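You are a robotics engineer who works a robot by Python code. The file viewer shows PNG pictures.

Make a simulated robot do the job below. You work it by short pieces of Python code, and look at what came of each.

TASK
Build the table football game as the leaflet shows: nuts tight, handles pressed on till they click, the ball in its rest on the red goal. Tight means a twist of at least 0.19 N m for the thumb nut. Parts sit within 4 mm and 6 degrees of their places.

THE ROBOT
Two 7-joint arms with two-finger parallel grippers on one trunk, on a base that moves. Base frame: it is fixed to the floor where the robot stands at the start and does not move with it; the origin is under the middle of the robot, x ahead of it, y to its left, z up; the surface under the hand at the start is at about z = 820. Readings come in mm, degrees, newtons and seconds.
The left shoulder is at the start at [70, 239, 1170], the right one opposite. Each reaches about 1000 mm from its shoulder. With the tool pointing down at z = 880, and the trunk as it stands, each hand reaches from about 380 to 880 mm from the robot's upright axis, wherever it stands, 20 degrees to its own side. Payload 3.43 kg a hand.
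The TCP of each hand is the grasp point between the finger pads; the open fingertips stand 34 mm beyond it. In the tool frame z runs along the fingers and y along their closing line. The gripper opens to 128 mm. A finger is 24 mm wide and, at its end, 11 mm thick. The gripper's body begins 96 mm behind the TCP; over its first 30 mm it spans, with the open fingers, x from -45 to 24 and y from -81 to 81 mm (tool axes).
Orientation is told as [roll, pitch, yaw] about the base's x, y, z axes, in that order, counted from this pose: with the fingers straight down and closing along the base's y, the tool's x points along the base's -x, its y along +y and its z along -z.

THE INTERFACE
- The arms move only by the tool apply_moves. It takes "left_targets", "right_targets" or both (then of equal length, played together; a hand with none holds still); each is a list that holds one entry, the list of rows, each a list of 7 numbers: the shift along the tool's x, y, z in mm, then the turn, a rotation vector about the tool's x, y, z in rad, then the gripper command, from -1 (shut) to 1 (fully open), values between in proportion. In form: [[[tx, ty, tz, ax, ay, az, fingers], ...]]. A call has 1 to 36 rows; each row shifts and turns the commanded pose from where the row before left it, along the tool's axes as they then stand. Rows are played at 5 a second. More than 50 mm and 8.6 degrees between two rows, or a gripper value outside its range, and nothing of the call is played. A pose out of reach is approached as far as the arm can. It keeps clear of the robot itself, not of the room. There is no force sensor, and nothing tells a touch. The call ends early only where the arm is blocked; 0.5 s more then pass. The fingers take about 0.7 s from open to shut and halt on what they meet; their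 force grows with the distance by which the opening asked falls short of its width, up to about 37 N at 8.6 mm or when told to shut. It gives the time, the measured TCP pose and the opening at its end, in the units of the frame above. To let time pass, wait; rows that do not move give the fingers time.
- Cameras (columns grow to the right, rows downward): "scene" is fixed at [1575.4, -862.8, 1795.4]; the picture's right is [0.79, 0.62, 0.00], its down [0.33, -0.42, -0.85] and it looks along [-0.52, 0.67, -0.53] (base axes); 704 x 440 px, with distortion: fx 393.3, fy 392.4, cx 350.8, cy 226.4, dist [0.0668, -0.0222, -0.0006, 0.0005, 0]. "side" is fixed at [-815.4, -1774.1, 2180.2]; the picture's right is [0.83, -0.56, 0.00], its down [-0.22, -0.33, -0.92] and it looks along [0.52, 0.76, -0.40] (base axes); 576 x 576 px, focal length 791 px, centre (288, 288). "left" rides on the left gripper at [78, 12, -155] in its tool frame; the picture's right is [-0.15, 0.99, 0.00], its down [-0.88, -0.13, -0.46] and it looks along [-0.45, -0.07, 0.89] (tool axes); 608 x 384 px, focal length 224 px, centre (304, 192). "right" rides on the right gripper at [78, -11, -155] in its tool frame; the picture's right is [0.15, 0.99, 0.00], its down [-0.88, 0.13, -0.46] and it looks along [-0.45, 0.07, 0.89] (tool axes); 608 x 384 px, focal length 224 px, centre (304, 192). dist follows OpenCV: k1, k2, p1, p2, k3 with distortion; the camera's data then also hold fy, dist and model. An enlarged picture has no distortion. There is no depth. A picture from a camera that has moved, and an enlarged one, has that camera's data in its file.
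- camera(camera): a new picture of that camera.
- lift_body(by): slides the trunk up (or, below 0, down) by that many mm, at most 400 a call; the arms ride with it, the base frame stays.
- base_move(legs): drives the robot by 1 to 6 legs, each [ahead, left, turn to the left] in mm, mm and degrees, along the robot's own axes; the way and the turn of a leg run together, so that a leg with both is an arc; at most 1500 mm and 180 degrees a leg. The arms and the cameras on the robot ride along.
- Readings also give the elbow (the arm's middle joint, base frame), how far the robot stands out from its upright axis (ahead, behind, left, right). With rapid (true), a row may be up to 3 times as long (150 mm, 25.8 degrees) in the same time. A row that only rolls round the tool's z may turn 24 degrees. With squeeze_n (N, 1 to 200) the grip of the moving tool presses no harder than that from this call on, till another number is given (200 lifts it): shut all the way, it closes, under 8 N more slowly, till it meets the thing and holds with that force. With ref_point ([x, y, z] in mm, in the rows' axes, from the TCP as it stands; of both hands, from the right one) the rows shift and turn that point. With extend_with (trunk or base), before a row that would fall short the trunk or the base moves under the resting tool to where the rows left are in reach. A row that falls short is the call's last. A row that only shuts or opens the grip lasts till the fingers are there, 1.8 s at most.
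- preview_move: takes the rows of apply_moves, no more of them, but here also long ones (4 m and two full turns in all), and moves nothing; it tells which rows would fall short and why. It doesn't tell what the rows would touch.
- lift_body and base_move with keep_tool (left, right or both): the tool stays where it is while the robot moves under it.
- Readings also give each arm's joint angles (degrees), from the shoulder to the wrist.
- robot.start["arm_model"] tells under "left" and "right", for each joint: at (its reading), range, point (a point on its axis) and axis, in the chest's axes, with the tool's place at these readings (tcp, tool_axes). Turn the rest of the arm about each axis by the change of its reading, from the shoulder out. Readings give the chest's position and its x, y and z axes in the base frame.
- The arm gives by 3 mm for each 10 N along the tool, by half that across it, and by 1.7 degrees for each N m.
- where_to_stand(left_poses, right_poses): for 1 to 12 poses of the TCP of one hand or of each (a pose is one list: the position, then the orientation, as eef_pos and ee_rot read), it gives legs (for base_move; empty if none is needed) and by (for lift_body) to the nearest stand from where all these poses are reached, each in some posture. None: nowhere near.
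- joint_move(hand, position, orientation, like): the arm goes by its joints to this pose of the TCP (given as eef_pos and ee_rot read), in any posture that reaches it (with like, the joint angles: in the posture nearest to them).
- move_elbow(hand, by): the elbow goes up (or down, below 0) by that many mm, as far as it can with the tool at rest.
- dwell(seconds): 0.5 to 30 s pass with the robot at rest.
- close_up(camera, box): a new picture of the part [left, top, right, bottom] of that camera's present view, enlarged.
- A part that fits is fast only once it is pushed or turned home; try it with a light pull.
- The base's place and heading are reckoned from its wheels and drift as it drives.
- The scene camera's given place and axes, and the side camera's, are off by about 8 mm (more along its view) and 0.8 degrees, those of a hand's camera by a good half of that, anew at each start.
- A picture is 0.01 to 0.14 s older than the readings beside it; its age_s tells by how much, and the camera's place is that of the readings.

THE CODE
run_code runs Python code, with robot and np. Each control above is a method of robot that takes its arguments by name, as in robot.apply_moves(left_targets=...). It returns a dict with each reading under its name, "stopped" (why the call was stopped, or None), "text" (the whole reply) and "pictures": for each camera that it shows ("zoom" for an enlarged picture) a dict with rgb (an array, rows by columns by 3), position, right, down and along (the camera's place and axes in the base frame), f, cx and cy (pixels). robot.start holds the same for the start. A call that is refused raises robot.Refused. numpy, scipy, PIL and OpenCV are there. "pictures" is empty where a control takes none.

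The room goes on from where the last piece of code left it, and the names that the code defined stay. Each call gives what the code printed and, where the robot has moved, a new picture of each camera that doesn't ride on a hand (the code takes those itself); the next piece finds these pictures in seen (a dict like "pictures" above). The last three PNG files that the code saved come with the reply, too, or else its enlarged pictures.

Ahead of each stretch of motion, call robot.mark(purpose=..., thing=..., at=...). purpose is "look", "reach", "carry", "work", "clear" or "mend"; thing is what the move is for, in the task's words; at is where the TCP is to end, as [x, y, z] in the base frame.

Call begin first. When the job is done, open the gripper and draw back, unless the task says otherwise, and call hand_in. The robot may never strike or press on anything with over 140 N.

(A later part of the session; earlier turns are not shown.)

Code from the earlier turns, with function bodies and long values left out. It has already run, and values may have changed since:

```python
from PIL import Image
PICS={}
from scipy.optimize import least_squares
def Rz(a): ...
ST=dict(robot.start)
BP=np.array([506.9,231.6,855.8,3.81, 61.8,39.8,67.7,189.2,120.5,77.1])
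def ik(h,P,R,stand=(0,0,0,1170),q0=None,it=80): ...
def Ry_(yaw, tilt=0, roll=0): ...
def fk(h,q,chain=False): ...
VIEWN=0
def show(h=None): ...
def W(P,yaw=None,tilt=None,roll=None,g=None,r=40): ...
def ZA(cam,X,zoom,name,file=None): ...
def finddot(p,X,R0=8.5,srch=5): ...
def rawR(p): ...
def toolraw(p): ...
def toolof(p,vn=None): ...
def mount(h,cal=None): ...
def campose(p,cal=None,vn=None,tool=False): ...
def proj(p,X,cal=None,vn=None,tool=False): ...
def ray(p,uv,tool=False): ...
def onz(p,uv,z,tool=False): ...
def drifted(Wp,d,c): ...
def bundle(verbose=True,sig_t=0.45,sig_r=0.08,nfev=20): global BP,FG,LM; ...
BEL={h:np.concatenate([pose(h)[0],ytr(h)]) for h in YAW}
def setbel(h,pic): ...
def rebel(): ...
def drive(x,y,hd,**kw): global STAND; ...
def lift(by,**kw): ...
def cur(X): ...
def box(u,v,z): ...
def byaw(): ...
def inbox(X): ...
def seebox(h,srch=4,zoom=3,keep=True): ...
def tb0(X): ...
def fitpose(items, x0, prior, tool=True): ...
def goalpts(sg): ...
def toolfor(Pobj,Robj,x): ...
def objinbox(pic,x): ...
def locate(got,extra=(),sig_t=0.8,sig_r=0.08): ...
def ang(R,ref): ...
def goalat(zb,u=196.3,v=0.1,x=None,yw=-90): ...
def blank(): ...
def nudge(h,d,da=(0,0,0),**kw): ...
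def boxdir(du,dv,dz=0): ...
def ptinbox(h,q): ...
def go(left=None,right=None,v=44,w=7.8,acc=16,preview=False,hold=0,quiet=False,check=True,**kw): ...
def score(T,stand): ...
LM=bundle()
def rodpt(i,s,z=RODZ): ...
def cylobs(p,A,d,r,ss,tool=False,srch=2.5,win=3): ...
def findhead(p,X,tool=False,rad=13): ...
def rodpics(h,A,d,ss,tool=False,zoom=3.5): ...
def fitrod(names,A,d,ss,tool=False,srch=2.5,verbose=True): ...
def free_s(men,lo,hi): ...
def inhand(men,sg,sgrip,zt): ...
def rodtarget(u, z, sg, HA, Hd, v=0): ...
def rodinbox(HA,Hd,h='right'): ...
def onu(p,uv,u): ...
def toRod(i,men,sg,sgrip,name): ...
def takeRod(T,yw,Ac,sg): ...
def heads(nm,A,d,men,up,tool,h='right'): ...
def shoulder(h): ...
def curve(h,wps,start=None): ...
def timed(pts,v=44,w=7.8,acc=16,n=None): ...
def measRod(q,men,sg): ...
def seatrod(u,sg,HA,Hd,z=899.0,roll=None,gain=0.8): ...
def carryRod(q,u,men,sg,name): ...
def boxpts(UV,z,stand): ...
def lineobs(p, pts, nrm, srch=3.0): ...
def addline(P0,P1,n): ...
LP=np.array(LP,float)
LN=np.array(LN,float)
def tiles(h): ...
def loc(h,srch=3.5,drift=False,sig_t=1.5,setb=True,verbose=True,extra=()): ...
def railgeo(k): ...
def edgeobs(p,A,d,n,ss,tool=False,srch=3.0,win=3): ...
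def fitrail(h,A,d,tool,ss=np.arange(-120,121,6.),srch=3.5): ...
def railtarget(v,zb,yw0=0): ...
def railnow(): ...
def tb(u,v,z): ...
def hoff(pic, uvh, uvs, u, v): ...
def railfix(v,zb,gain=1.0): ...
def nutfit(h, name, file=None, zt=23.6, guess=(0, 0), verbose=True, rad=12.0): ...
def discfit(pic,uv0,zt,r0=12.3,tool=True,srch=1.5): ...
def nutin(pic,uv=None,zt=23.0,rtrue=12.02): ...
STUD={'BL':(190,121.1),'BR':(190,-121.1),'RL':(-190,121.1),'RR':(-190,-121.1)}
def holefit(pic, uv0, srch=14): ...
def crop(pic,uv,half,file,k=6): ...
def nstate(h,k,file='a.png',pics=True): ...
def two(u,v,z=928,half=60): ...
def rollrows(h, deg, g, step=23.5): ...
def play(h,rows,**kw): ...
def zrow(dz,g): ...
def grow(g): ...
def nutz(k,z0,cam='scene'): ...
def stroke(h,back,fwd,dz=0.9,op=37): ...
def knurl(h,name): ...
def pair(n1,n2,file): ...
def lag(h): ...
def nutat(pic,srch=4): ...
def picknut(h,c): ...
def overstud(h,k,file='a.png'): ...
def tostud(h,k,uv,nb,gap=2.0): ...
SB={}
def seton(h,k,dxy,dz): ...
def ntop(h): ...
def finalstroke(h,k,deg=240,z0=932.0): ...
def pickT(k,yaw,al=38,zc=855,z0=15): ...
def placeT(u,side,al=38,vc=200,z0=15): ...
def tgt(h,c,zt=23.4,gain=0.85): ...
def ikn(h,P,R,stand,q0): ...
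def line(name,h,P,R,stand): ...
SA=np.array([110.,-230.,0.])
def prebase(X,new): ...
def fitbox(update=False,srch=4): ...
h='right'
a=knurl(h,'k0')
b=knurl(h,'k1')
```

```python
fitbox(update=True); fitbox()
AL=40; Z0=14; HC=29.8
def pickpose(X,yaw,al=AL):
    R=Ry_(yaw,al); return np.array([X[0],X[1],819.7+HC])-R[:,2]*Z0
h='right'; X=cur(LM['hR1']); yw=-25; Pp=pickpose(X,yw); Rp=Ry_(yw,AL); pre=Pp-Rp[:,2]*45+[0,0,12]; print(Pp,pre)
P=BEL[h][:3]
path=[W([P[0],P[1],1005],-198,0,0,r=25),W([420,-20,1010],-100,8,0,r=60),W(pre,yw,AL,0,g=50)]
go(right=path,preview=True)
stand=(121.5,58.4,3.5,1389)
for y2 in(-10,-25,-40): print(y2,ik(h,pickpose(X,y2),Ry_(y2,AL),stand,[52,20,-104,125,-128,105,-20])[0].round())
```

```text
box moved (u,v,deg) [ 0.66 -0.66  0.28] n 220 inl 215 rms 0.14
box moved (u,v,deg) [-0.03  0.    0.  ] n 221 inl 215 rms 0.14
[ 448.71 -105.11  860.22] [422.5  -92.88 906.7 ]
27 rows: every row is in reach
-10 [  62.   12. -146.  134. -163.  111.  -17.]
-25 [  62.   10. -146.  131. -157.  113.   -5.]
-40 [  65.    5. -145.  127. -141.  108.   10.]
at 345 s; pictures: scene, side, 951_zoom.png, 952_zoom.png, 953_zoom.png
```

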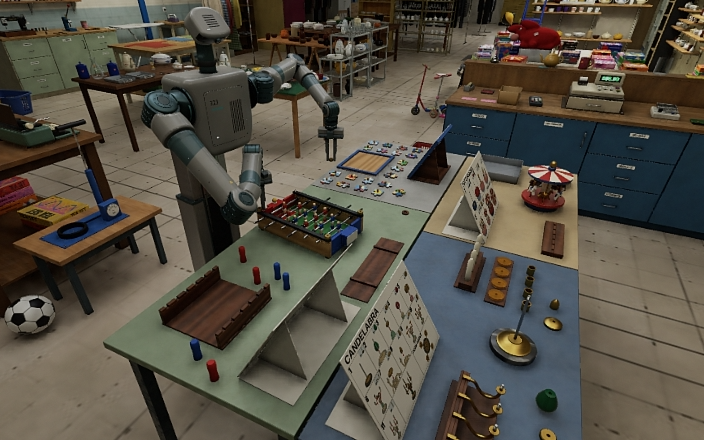

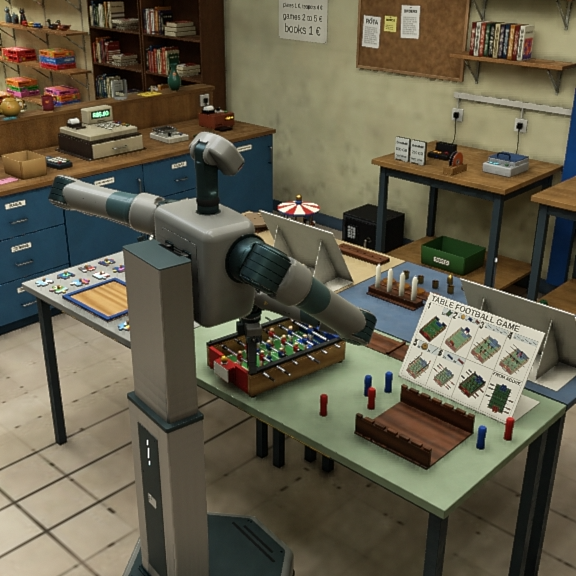

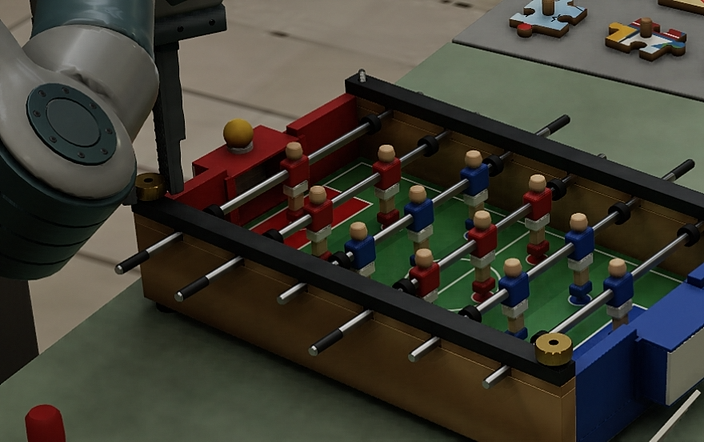

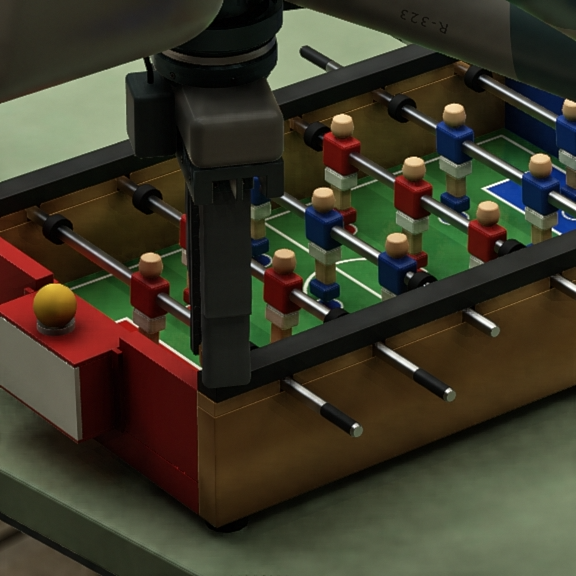

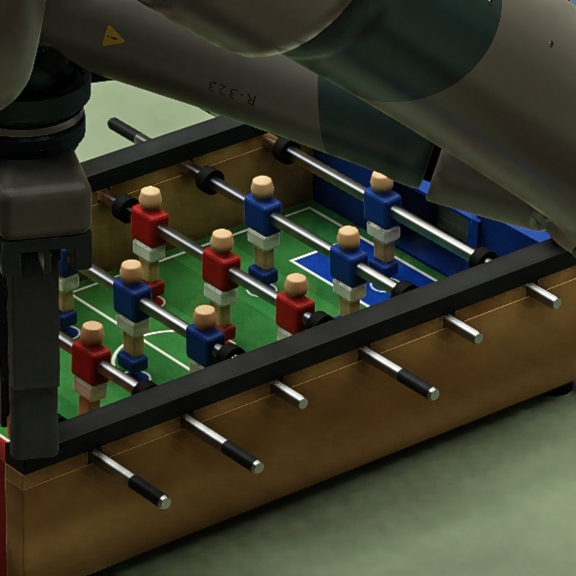

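```python
def elbow(h,q,stand):
    p,r,pts,ax=fk(h,q,True); return Rz(np.radians(stand[2]))@(pts[3]+[9,0,0])+[stand[0],stand[1],stand[3]]
def best(h,P,R,stand):
    b=None
    for q0 in([50,20,-110,110,-120,80,-40],[90,20,-100,110,-90,60,-40],[110,40,-120,110,-60,50,-80],[70,60,-90,100,-110,70,40],[70,10,-90,90,-110,60,-120]):
        q,n,m=ik(h,P,R,stand,q0,50)
        if b is None or (n<1.5,m)>(b[1]<1.5,b[2]): b=(q,n,m)
    q,n,m=b; return ('X%.0f'%n) if n>1.5 else 'm%.0f %s ez%.0f'%(m,q.round().astype(int).tolist(),elbow(h,q,stand)[2])
for stand in[(110,-230,0,1390),(60,-220,0,1390),(80,-260,8,1390)]:
    print(stand)
    for k,hh,yws in(('hR1','right',(-15,0,20,45,90)),('hR2','right',(0,20,45)),('hR3','right',(0,25)),('hB3','left',(-20,-40))):
        for y2 in yws: print('  ',k,y2,best(hh,pickpose(cur(LM[k]),y2),Ry_(y2,AL),stand))
Image.new('RGB',(8,8)).save('a.png')
```

```text
(110, -230, 0, 1390)
   hR1 -15 m2 [60, -21, -131, 100, -143, 106, -27] ez1175
   hR1 0 m6 [60, -17, -133, 107, -153, 102, -37] ez1174
   hR1 20 X3
   hR1 45 X78
   hR1 90 m20 [6, 11, -50, 112, -144, 75, 144] ez971
   hR2 0 m8 [68, -3, -129, 103, -156, 87, -49] ez1215
   hR2 20 X20
   hR2 45 X31
   hR3 0 m4 [53, 42, -88, 87, -160, 47, -105] ez1188
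   hR3 25 m24 [60, 46, -98, 82, -140, 23, -137] ez1226
   hB3 -20 m5 [63, -18, -115, 59, -151, 56, -89] ez1196
   hB3 -40 m12 [62, -11, -110, 64, -151, 43, -112] ez1185
(60, -220, 0, 1390)
   hR1 -15 m6 [63, -17, -130, 99, -144, 101, -31] ez1190
   hR1 0 m10 [64, -13, -131, 105, -154, 97, -41] ez1189
   hR1 20 X6
   hR1 45 X76
   hR1 90 m27 [14, 14, -52, 107, -137, 71, 145] ez987
   hR2 0 m7 [69, 0, -126, 98, -157, 81, -54] ez1221
   hR2 20 X20
   hR2 45 X5
   hR3 0 m10 [60, 38, -96, 76, -154, 40, -106] ez1210
   hR3 25 m31 [70, 39, -116, 70, -127, 12, -139] ez1260
   hB3 -20 X3
   hB3 -40 m8 [62, -15, -110, 49, -141, 35, -122] ez1195
(80, -260, 8, 1390)
   hR1 -15 m5 [63, -18, -129, 97, -139, 103, -25] ez1191
   hR1 0 m9 [64, -14, -131, 104, -149, 100, -34] ez1191
   hR1 20 m1 [64, -8, -133, 111, -163, 93, -49] ez1189
   hR1 45 X63
   hR1 90 m19 [5, 11, -43, 111, -145, 75, 145] ez970
   hR2 0 m10 [70, 1, -128, 101, -154, 86, -46] ez1224
   hR2 20 X13
   hR2 45 X34
   hR3 0 m3 [51, 47, -87, 88, -161, 48, -101] ez1197
   hR3 25 m21 [54, 52, -91, 83, -143, 25, -135] ez1221
   hB3 -20 X24
   hB3 -40 m5 [61, -18, -110, 53, -142, 35, -125] ez1188
at 345 s; pictures: a.png
```

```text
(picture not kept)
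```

```python
AL=28; Z0=8; HC=35
def pickpose(X,yaw):
    R=Ry_(yaw,AL); return np.array([X[0],X[1],819.7+HC])-R[:,2]*Z0
def placepose(u,side,vm):
    # vm: |v| of the handle's mouth
    R=Ry_(byaw()+90*side,-(90-AL)); return box(u,side*(vm+HC),899.7)-R[:,2]*Z0,R
for stand in[(121.5,58.4,3.5,1390),(110,-230,0,1390),(110,-230,0,1330)]:
    print(stand)
    for k,hh,yws in(('hR1','right',(-40,-20,0,20)),('hR2','right',(-30,0)),('hR3','right',(0,25)),('hB3','left',(-20,-40))):
        if stand[1]>0 and k!='hR1': continue
        for y2 in yws: print('  ',k,y2,best(hh,pickpose(cur(LM[k]),y2),Ry_(y2,AL),stand))
    if stand[1]<0:
        for u in(-155,-93,31): print('  place',u,best('right',*placepose(u,-1,200),stand),'|',best('right',*placepose(u,-1,160),stand))
for stand in[(120,100,3,1390),(120,160,0,1330),(150,140,-10,1330)]:
    print(stand)
    for k,hh,yws in(('hB1','left',(-30,0)),('hB2','left',(-30,0))):
        for y2 in yws: print('  ',k,y2,best(hh,pickpose(cur(LM[k]),y2),Ry_(y2,AL),stand))
    for u in(-31,155): print('  place',u,best('left',*placepose(u,1,200),stand),'| steady',best('right',box(u,-145,922),Ry_(byaw()-90),stand))
```

```text
(121.5, 58.4, 3.5, 1390)
   hR1 -40 m13 [63, 20, -134, 131, -149, 102, -6] ez1188
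   hR1 -20 X4
   hR1 0 X66
   hR1 20 X108
(110, -230, 0, 1390)
   hR1 -40 m5 [62, -18, -122, 95, -127, 99, -14] ez1188
   hR1 -20 m7 [62, -16, -124, 102, -136, 98, -28] ez1186
   hR1 0 m12 [62, -11, -125, 108, -146, 94, -45] ez1180
   hR1 20 m9 [62, -6, -125, 113, -155, 87, -63] ez1174
   hR2 -30 m18 [68, -5, -119, 92, -133, 88, -38] ez1218
   hR2 0 m18 [68, 2, -120, 102, -146, 79, -61] ez1216
   hR3 0 m28 [67, 39, -104, 81, -136, 45, -112] ez1246
   hR3 25 m24 [72, 40, -114, 78, -115, 28, -148] ez1275
   hB3 -20 m3 [63, -20, -109, 50, -133, 56, -108] ez1205
   hB3 -40 m7 [65, -16, -109, 54, -127, 46, -130] ez1209
  place -155 m28 [8, 13, -66, 111, -136, 47, -34] ez973 | m25 [9, 8, -68, 107, -139, 47, -32] ez969
  place -93 m36 [19, 13, -70, 105, -128, 42, -33] ez993 | m32 [21, 9, -73, 101, -132, 41, -29] ez994
  place 31 m36 [44, 13, -88, 88, -100, 24, -40] ez1088 | m31 [44, 8, -88, 84, -102, 24, -37] ez1086
(110, -230, 0, 1330)
   hR1 -40 m3 [71, -20, -120, 101, -118, 100, -10] ez1186
   hR1 -20 m5 [70, -18, -122, 109, -128, 99, -24] ez1182
   hR1 0 m9 [70, -14, -123, 115, -139, 96, -40] ez1174
   hR1 20 m16 [68, -7, -122, 120, -148, 91, -60] ez1161
   hR2 -30 m18 [75, -5, -118, 99, -127, 90, -35] ez1211
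   hR2 0 m24 [75, 2, -119, 108, -140, 82, -58] ez1206
   hR3 0 m32 [72, 42, -104, 89, -132, 50, -113] ez1221
   hR3 25 m23 [77, 44, -111, 85, -114, 34, -149] ez1245
   hB3 -20 m5 [69, -18, -107, 60, -131, 61, -105] ez1183
   hB3 -40 m9 [71, -14, -107, 63, -125, 52, -127] ez1187
  place -155 m24 [11, 12, -66, 120, -140, 54, -25] ez916 | m21 [12, 7, -68, 116, -143, 54, -23] ez914
  place -93 m31 [21, 13, -69, 113, -132, 49, -23] ez940 | m29 [22, 8, -70, 109, -135, 49, -22] ez938
  place 31 m37 [47, 14, -86, 97, -109, 29, -26] ez1046 | m32 [53, 9, -94, 93, -111, 22, -17] ez1075
(120, 100, 3, 1390)
   hB1 -30 m16 [63, -7, -111, 84, -145, 63, -101] ez1192
   hB1 0 m7 [63, -16, -114, 76, -141, 76, -73] ez1199
   hB2 -30 m11 [64, -12, -110, 68, -137, 55, -112] ez1203
   hB2 0 m3 [63, -20, -111, 59, -137, 68, -85] ez1203
  place -31 m49 [14, 73, -61, 94, -33, 53, -123] ez1248 | steady m21 [64, 20, -105, 123, -123, 85, 17] ez1205
  place 155 m48 [46, 56, -79, 64, -30, 67, -118] ez1209 | steady m41 [73, 18, -103, 94, -108, 74, -10] ez1263
(120, 160, 0, 1330)
   hB1 -30 m11 [69, -12, -109, 83, -138, 67, -99] ez1175
   hB1 0 m3 [69, -20, -111, 74, -134, 79, -73] ez1179
   hB2 -30 m8 [70, -15, -108, 67, -132, 59, -111] ez1182
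   hB2 0 X23
  place -31 m33 [15, 80, -63, 111, -31, 41, -118] ez1238 | steady m12 [71, 26, -103, 132, -117, 86, 15] ez1197
  place 155 m60 [49, 64, -82, 83, -30, 55, -109] ez1193 | steady m40 [82, 22, -107, 101, -101, 72, -12] ez1266
(150, 140, -10, 1330)
   hB1 -30 m22 [72, -1, -112, 98, -142, 72, -85] ez1185
   hB1 0 m14 [73, -9, -114, 90, -133, 83, -58] ez1197
   hB2 -30 m22 [72, -1, -109, 86, -137, 65, -96] ez1189
   hB2 0 m13 [73, -10, -111, 77, -131, 77, -69] ez1197
  place -31 m19 [49, 93, -116, 112, -1, 39, -153] ez1315 | steady m16 [74, 12, -107, 128, -115, 85, 15] ez1203
  place 155 m52 [18, 79, -59, 90, -22, 53, -120] ez1233 | steady m32 [76, 9, -100, 96, -105, 80, -14] ez1227
at 345 s; pictures: none, as the robot has not moved
```

```python
h='right'; X=cur(LM['hR1']); pre=pickpose(X,0)-Ry_(0,AL)[:,2]*50; pre[2]=1005; Wr=prebase(pre,SA); print(pre,Wr)
P=BEL[h][:3]; path=[W([P[0],P[1],1005],-196,0,0,r=25),W(Wr,3.5,AL,0,g=50)]
r=go(right=path,preview=True); assert 'every row is in reach' in r['text']
robot.mark(purpose='clear',thing='thumb nut',at=[float(x) for x in Wr])
play(h,grow(42),squeeze_n=200)
go(right=path)
robot.mark(purpose='carry',thing='thumb nut',at=[float(x) for x in box(-190,121.1,1012)])
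drive(*SA)
loc('left',srch=12,drift=True,setb=False)
nb=overstud('left','RL')
```

```text
[ 429.64 -108.91 1005.  ] [ 433.15  198.78 1005.  ]
30 rows: every row is in reach
right n 30 err [ 0.35 -1.18 -0.3 ] [ 0.1 -0.2 -0.6]
right [ 433.5  197.6 1004.7] [ 3.6 27.8 -0.6] w 50.0 q [83.8, -19.1, -119.0, 124.4, -124.9, 96.0, -30.0]
t 352.0 stopped None base [121.5, 58.4, 3.5] chest z 1389.7
left [ 305.2  342.6 1012.5] [299.5  -0.    0. ] w 25.1 q [79.3, 116.1, -111.8, 131.9, -108.8, 63.9, 139.0]
right [ 422.2 -110.2 1004.3] [-0.1 27.8 -0.4] w 50.0 q [83.7, -19.1, -119.1, 124.5, -125.1, 95.9, -29.9]
t 354.9 stopped None base [99.4, -231.6, -0.3] chest z 1391.0
left loc n 50 inl 48 fix [-0.    0.   -0.27  0.02  0.11  0.  ] sd [0.6  0.6  0.35] drift [ 0.54 -1.45 -0.16] actual-cmd [-0.48  0.71  0.17  0.05 -0.16 -0.08]
left loc n 50 inl 47 fix [-0.03 -0.03 -0.35  0.02  0.1   0.  ] sd [0.16 0.33 0.38] drift [ 0.54 -1.45 -0.16] actual-cmd [-0.51  0.68  0.08  0.05 -0.15 -0.07]
held [ 0.02 -0.03 23.31] nut bottom in box [-200.43  124.2   973.57] stud predicted px [712. 347.]
at 355 s; pictures: scene, side, a.png
```

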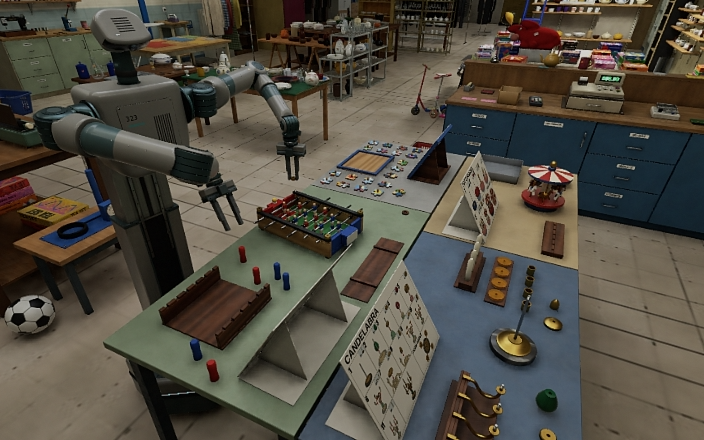

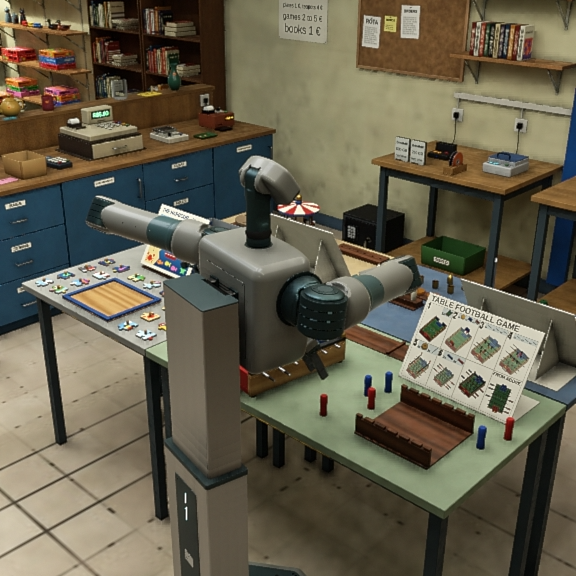

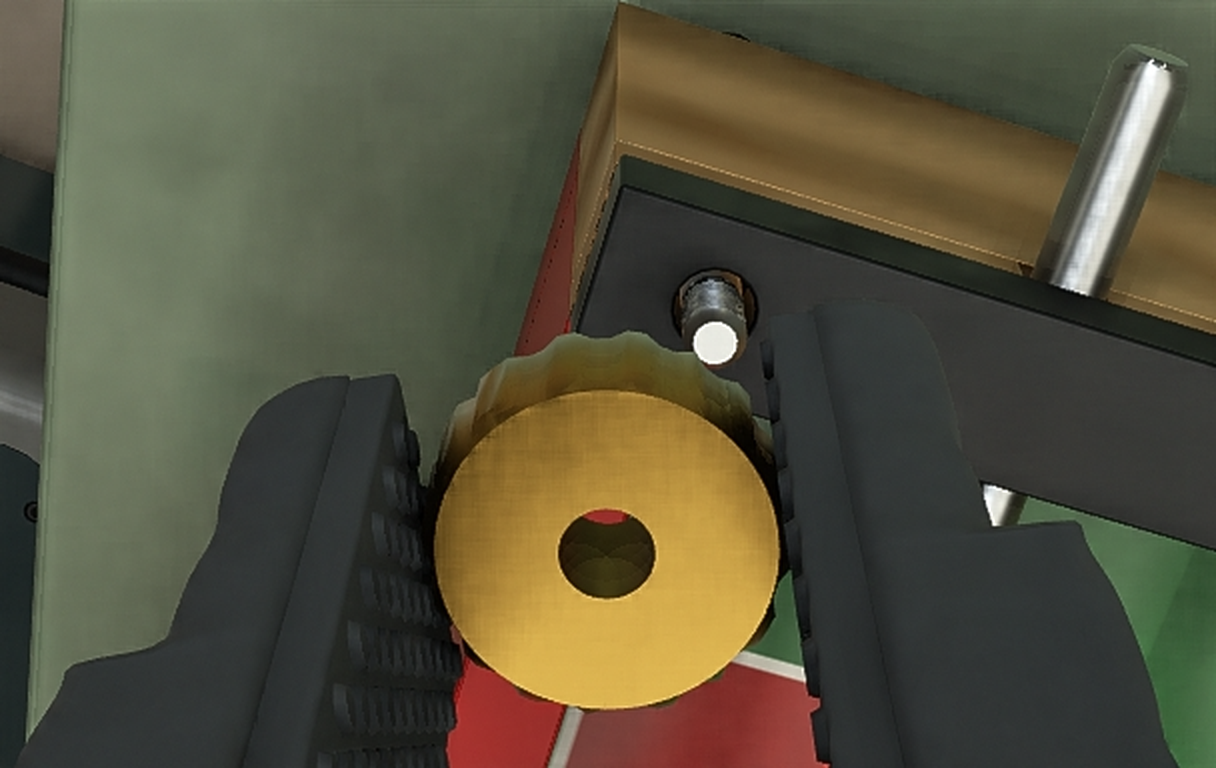

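```python
h='left'; k='RL'
X=onz('nt',(714.5,343),925.8); SB[k]=inbox(X); d=X-nb; print(SB[k],d)
b=BEL[h]; p2=b[:3]+d+[0,0,2.3]
go(left=[W(p2+[0,0,18],312,0,0,r=12),W(p2,312,0,0)],v=14,acc=8)
nutfit(h,'nt','a.png',zt=40); c2=nutin('nt')[3]; loc(h,setb=False); P,R=toolof('nt'); nb=P+R@(c2+[0,0,15.7]); e=inbox(nb)-SB[k]; print('held',c2.round(2),'nut bottom - stud top (box axes)',e)
two(*STUD[k],z=932)
```

```text
[-189.87  121.49  925.8 ] [ 10.71  -2.   -47.77]
left n 6 err [-0.71 -0.2   0.77] [-0.2 -0.1  0.1]
left [315.2 340.4 967.8] [311.8  -0.1   0.1] w 25.1 q [80.4, 110.7, -120.2, 128.4, -114.5, 57.8, 156.0]
t 356.6 stopped None base [99.4, -231.6, -0.3] chest z 1391.0
left loc n 9 inl 9 fix [-0.11 -0.63  0.15 -0.01  0.    0.  ] sd [0.98 0.5  1.12] drift [ 0.54 -1.45 -0.16] actual-cmd [-1.03 -1.02  0.15 -0.2  -0.15  0.16]
held [ 0.02 -0.03 23.32] nut bottom - stud top (box axes) [-0.53 -1.59  2.36]
sc_n origin [638 382] axis z916/926/936/946 [[310.0, 476.0], [303.0, 366.0], [296.0, 255.0], [289.0, 144.0]]
sd_n origin [522 520] axis z916/926/936/946 [[909.0, 551.0], [903.0, 394.0], [897.0, 237.0], [891.0, 80.0]]
at 357 s; pictures: scene, side, a.png, b.png
```

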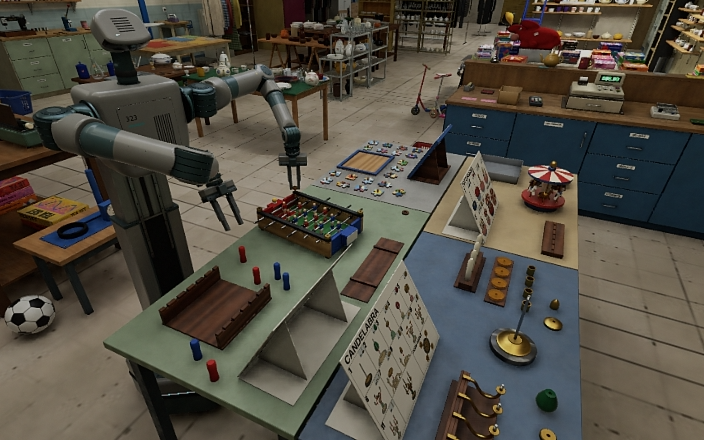

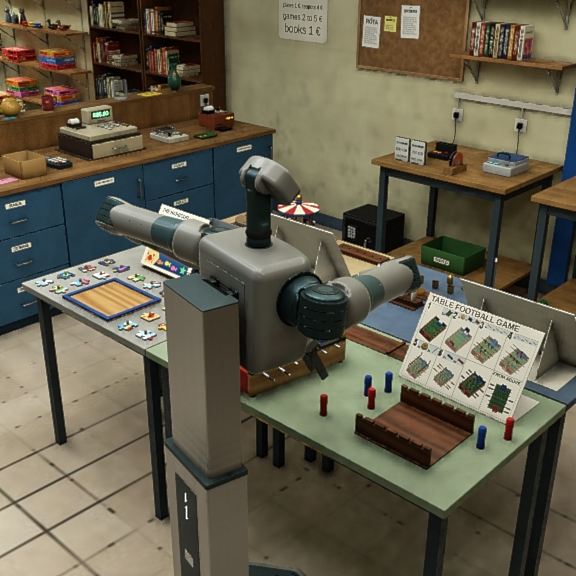

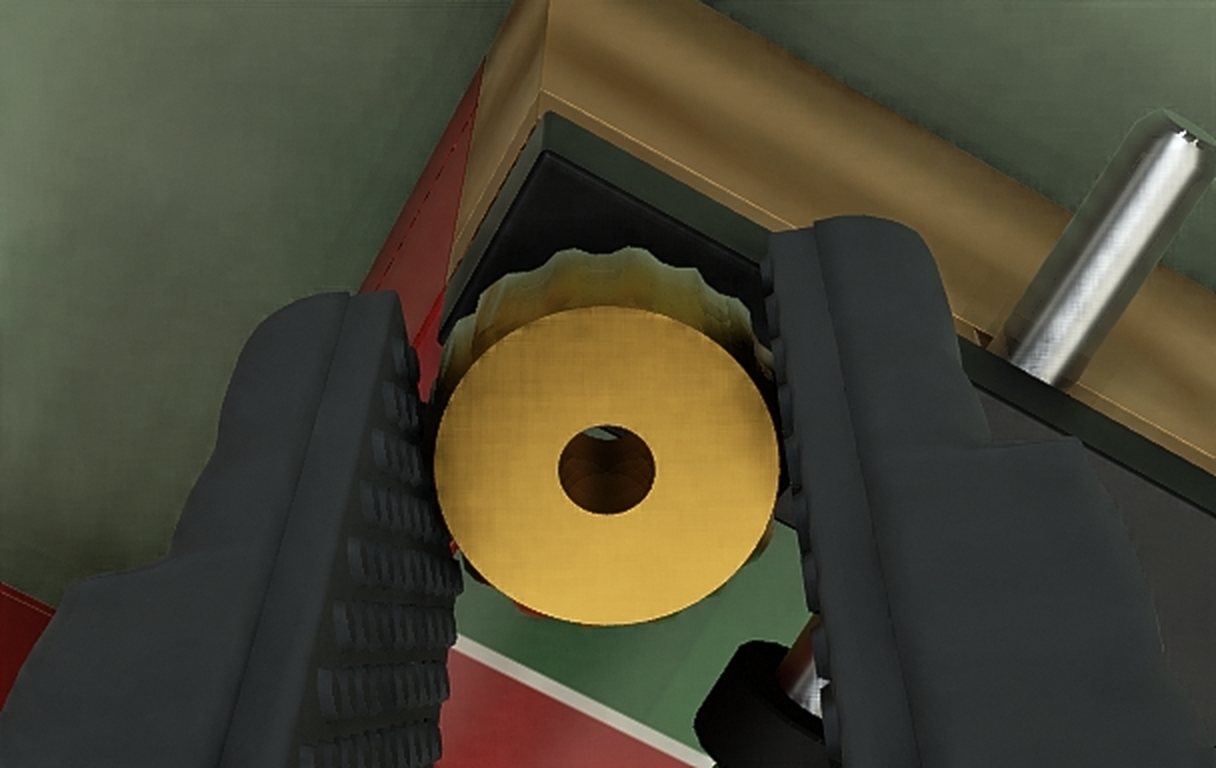

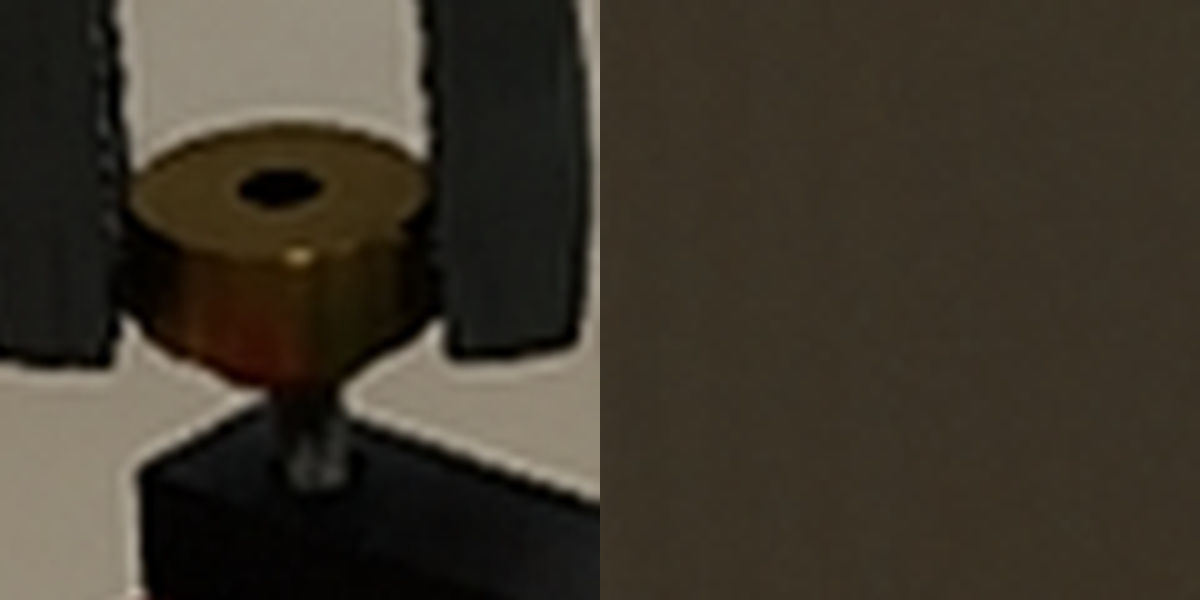

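```python
print(VIEWN,[n for n in PICS if n.startswith('left_v')][-3:])
old=[n for n in PICS if n.startswith('left_v')][-2]; q=dict(PICS[old]); ref=PICS['lt5']
print(np.round(rawR(ref).T@toolraw(ref)[1],3),np.round(rawR(q).T@toolraw(q)[1],3))
for kk in('f','cx','cy','scale'): q[kk]=ref[kk]
print('stud again',inbox(onz(q,(714.5,343),925.8)))
c_old=inbox(onz(q,(622.5,186),916)); c_new=inbox(onz('nt',(545.5,151.5),916)); print(c_old,c_new,'corrected offset',e[:2]-(c_new-c_old)[:2])
```

```text
140 ['left_v118', 'left_v139', 'left_v140']
[[-0.15  0.99  0.  ]
 [-0.88 -0.13 -0.46]
 [-0.45 -0.07  0.89]] [[-0.14  0.99  0.  ]
 [-0.88 -0.13 -0.46]
 [-0.45 -0.07  0.89]]
stud again [-189.87  121.49  925.8 ]
[-201.41  130.46  916.  ] [-201.7   130.35  916.  ] corrected offset [-0.23 -1.48]
at 357 s; pictures: none, as the robot has not moved
```

```python
h='left'; k='RL'
nudge(h,boxdir(0.3,1.35,-0.8)); z,ex=nutz(k,941.5); print(z,ex)
if abs(ex-0.9)<1.7:
    go(left=[W(BEL[h][:3]+[0,0,-7.0])],v=2.5,acc=1.5,quiet=True); print(nutz(k,936))
nutfit(h,'nt','a.png',zt=40); print(nutin('nt')[3]); two(*STUD[k])
```

```text
941.3 1.14
(935.87, 0.91)
[-0.02 -0.03 23.54]
sc_n origin [638 379] axis z916/926/936/946 [[310.0, 432.0], [303.0, 322.0], [296.0, 211.0], [289.0, 100.0]]
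sd_n origin [510 521] axis z916/926/936/946 [[909.0, 486.0], [903.0, 329.0], [897.0, 172.0], [891.0, 15.0]]
at 358 s; pictures: scene, side, a.png, b.png
```

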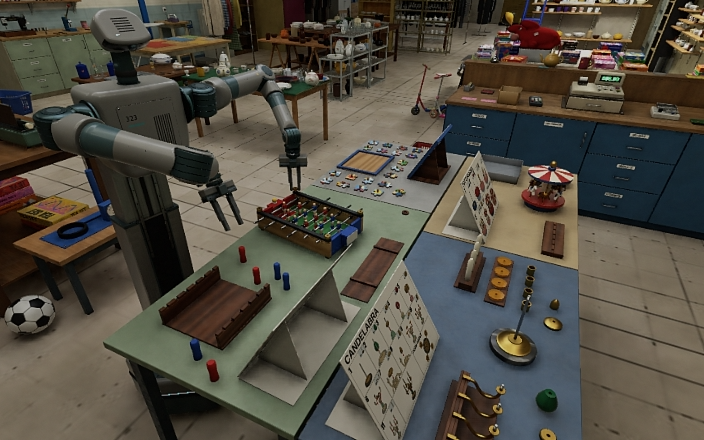

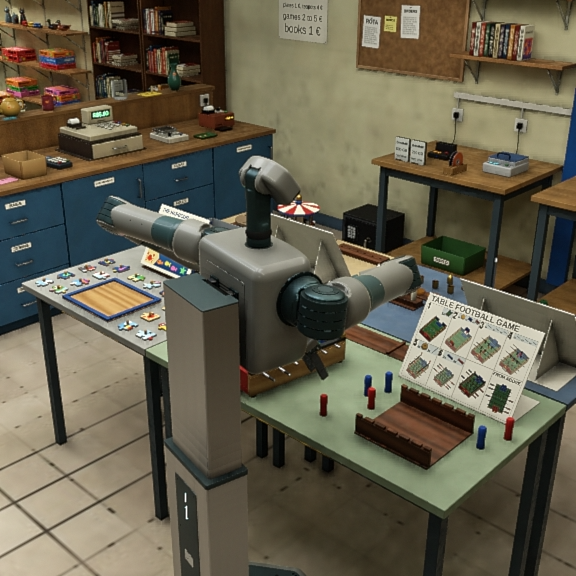

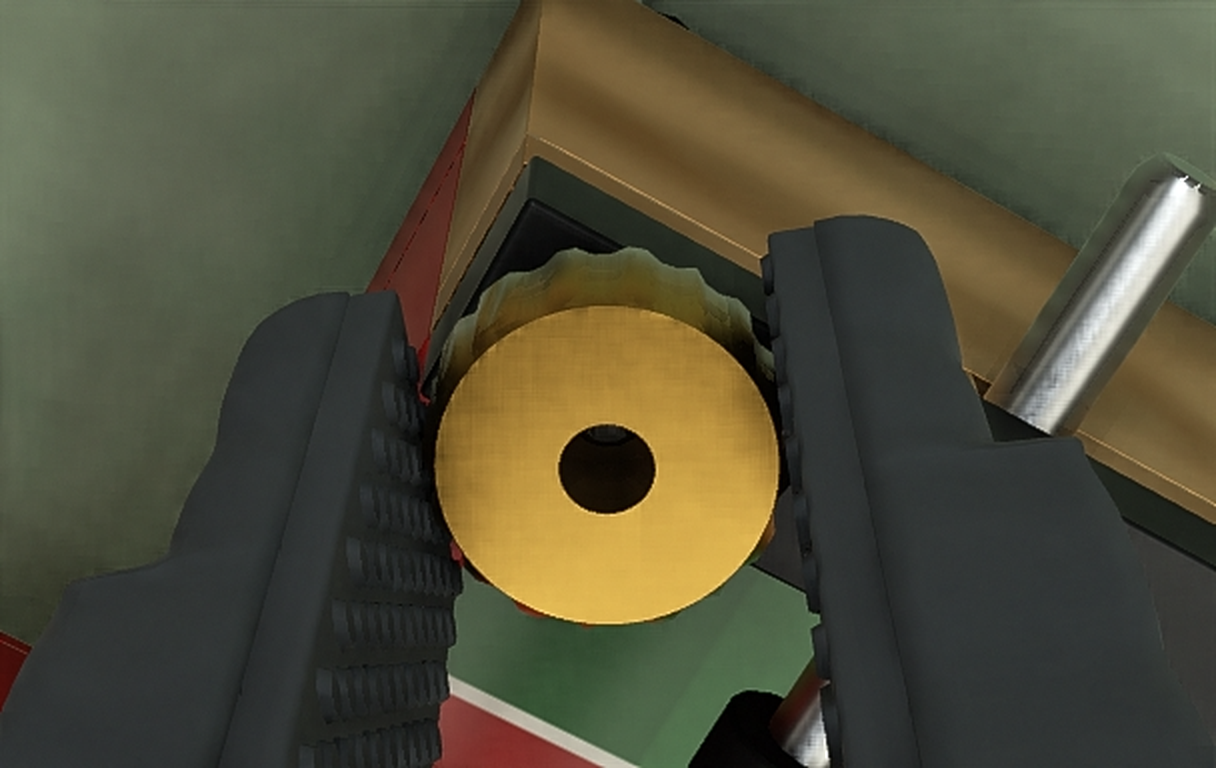

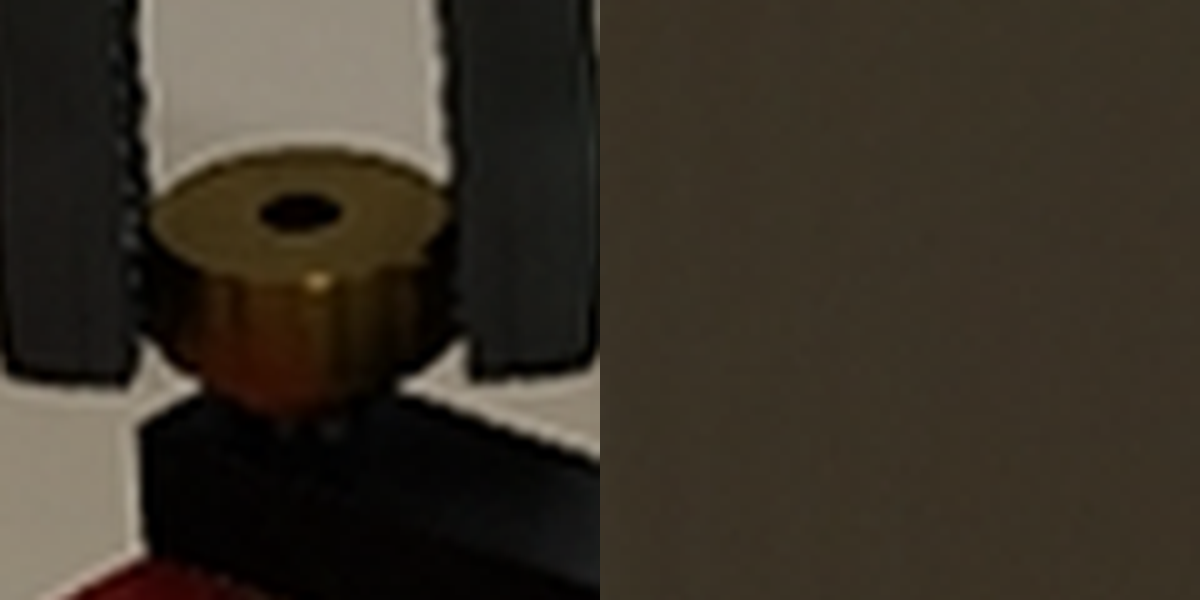

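```python
h='left'; k='RL'
robot.mark(purpose='work',thing='thumb nut',at=[float(x) for x in box(-190,121.1,954)])
play(h,rollrows(h,315,0)); nutfit(h,'nt',None,zt=40); c2=nutin('nt')[3]; z=nutz(k,935.0); print(c2,z,ST[h+'_joint angles'])
assert 934.6<z[0]<935.4
for i in range(3):
    dz=float(np.clip(0.7+(c2[2]-22.8),0,1.3))
    stroke(h,315,315,dz); nutfit(h,'nt',None,zt=40); c2=nutin('nt')[3]; z=nutz(k,z[0]-.87); print(c2,z,ST[h+'_joint angles'])
two(*STUD[k])
```

```text
[-0.03 -0.05 23.47] (935.22, 2.01) [38.6, 106.2, -91.9, 127.4, -116.5, 41.6, -149.9]
[-1.09 -0.03 23.1 ] (934.21, 2.07) [41.3, 105.7, -94.2, 126.8, -116.1, 42.6, -150.9]
[ 0.2  -0.07 23.71] (933.26, 2.42) [40.5, 105.9, -93.7, 127.0, -116.5, 41.9, -150.5]
[-0.6  -0.05 22.43] (932.51, 2.66) [38.3, 105.7, -92.0, 126.9, -116.4, 41.4, -149.9]
sc_n origin [638 379] axis z916/926/936/946 [[310.0, 432.0], [303.0, 322.0], [296.0, 211.0], [289.0, 100.0]]
sd_n origin [510 521] axis z916/926/936/946 [[909.0, 486.0], [903.0, 329.0], [897.0, 172.0], [891.0, 15.0]]
at 388 s; pictures: scene, side, b.png
```

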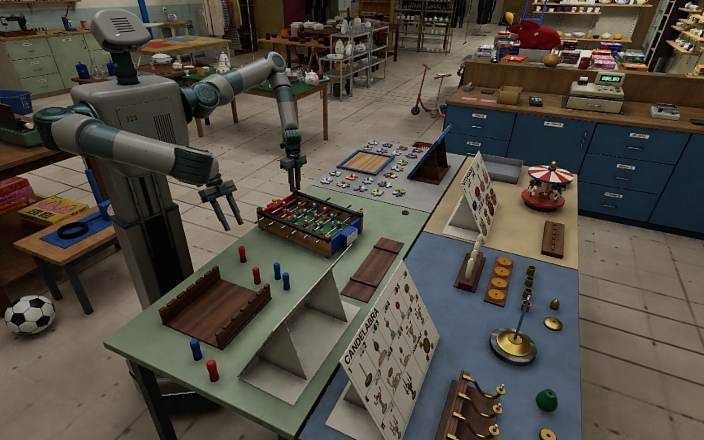

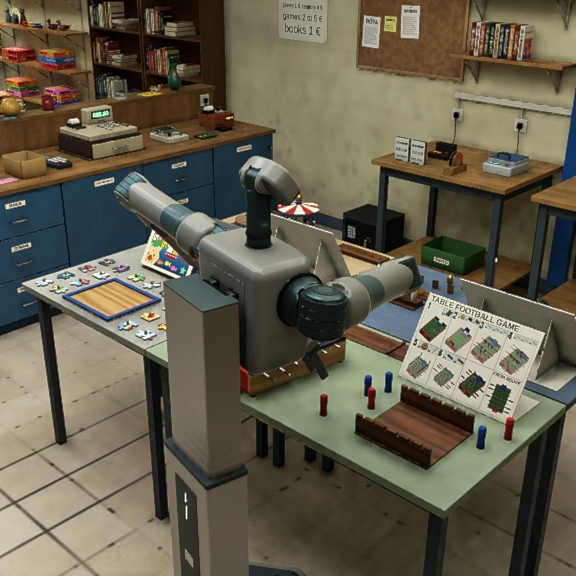

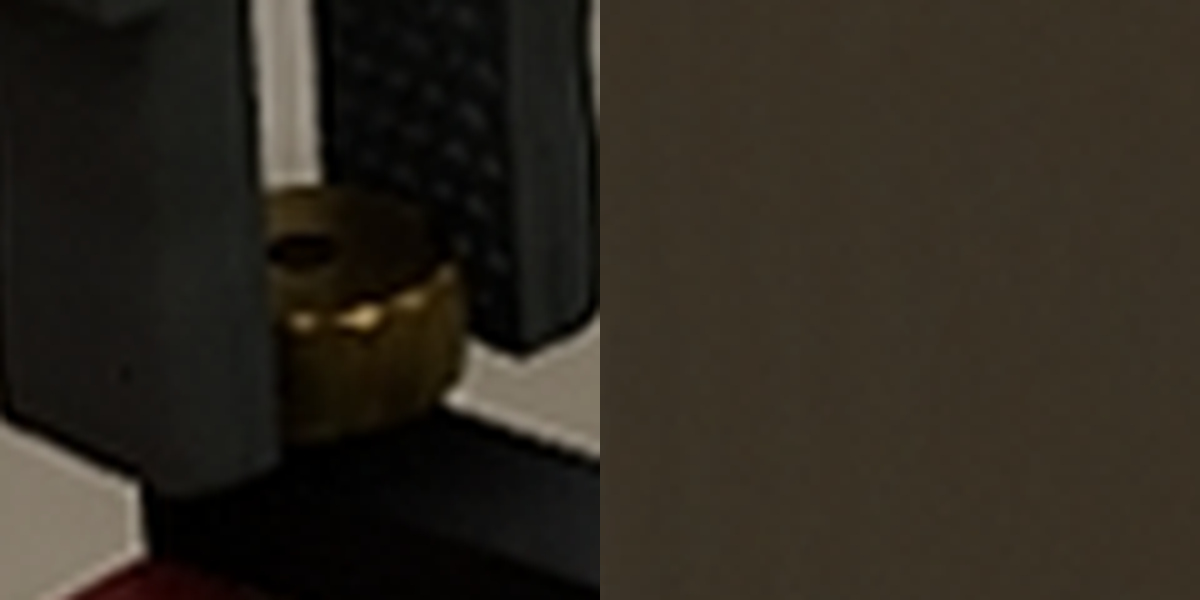

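```python
h='left'; k='RL'
play(h,grow(37)+rollrows(h,-315,37)); play(h,grow(0),squeeze_n=30); a=knurl(h,'k00')
play(h,[[0,0,0,0,0,float(np.radians(x)),-1] for x in [14,23,23,23,23,23,23,21,16,12,9,8,6,5]]); b=knurl(h,'k0'); l0=lag(h)
play(h,[[0,0,0,0,0,float(np.radians(3)),-1]]*4); c=knurl(h,'k1'); print(a,b,c,l0,lag(h),nutz(k,931.8)); pair('k0','k1','a.png'); two(*STUD[k]); show(h); fitbox()
```

```text
([(-5.9, 3.9), (-1.2, 12.8)], array([-0.49, -0.04, 23.24])) ([(5.3, 9.5), (8.7, 9.3)], array([ 0.92, -0.02, 23.44])) ([(-7.2, 10.1), (-4.1, 7.7)], array([ 0.9 , -0.01, 23.14])) 0.31 0.59 (934.13, -15.54)
sc_n origin [638 379] axis z916/926/936/946 [[310.0, 432.0], [303.0, 322.0], [296.0, 211.0], [289.0, 100.0]]
sd_n origin [510 521] axis z916/926/936/946 [[909.0, 486.0], [903.0, 329.0], [897.0, 172.0], [891.0, 15.0]]
left [316.2 342.1 954.5] [71.6  0.1  0.2] w 24.9 q [49.3, 105.7, -100.2, 126.9, -116.4, 45.1, -76.9]
t 397.3 stopped None base [99.5, -231.6, -0.3] chest z 1390.7
box moved (u,v,deg) [ 0.02 -0.03 -0.03] n 138 inl 134 rms 0.16
at 397 s; pictures: scene, side, a.png, b.png
```

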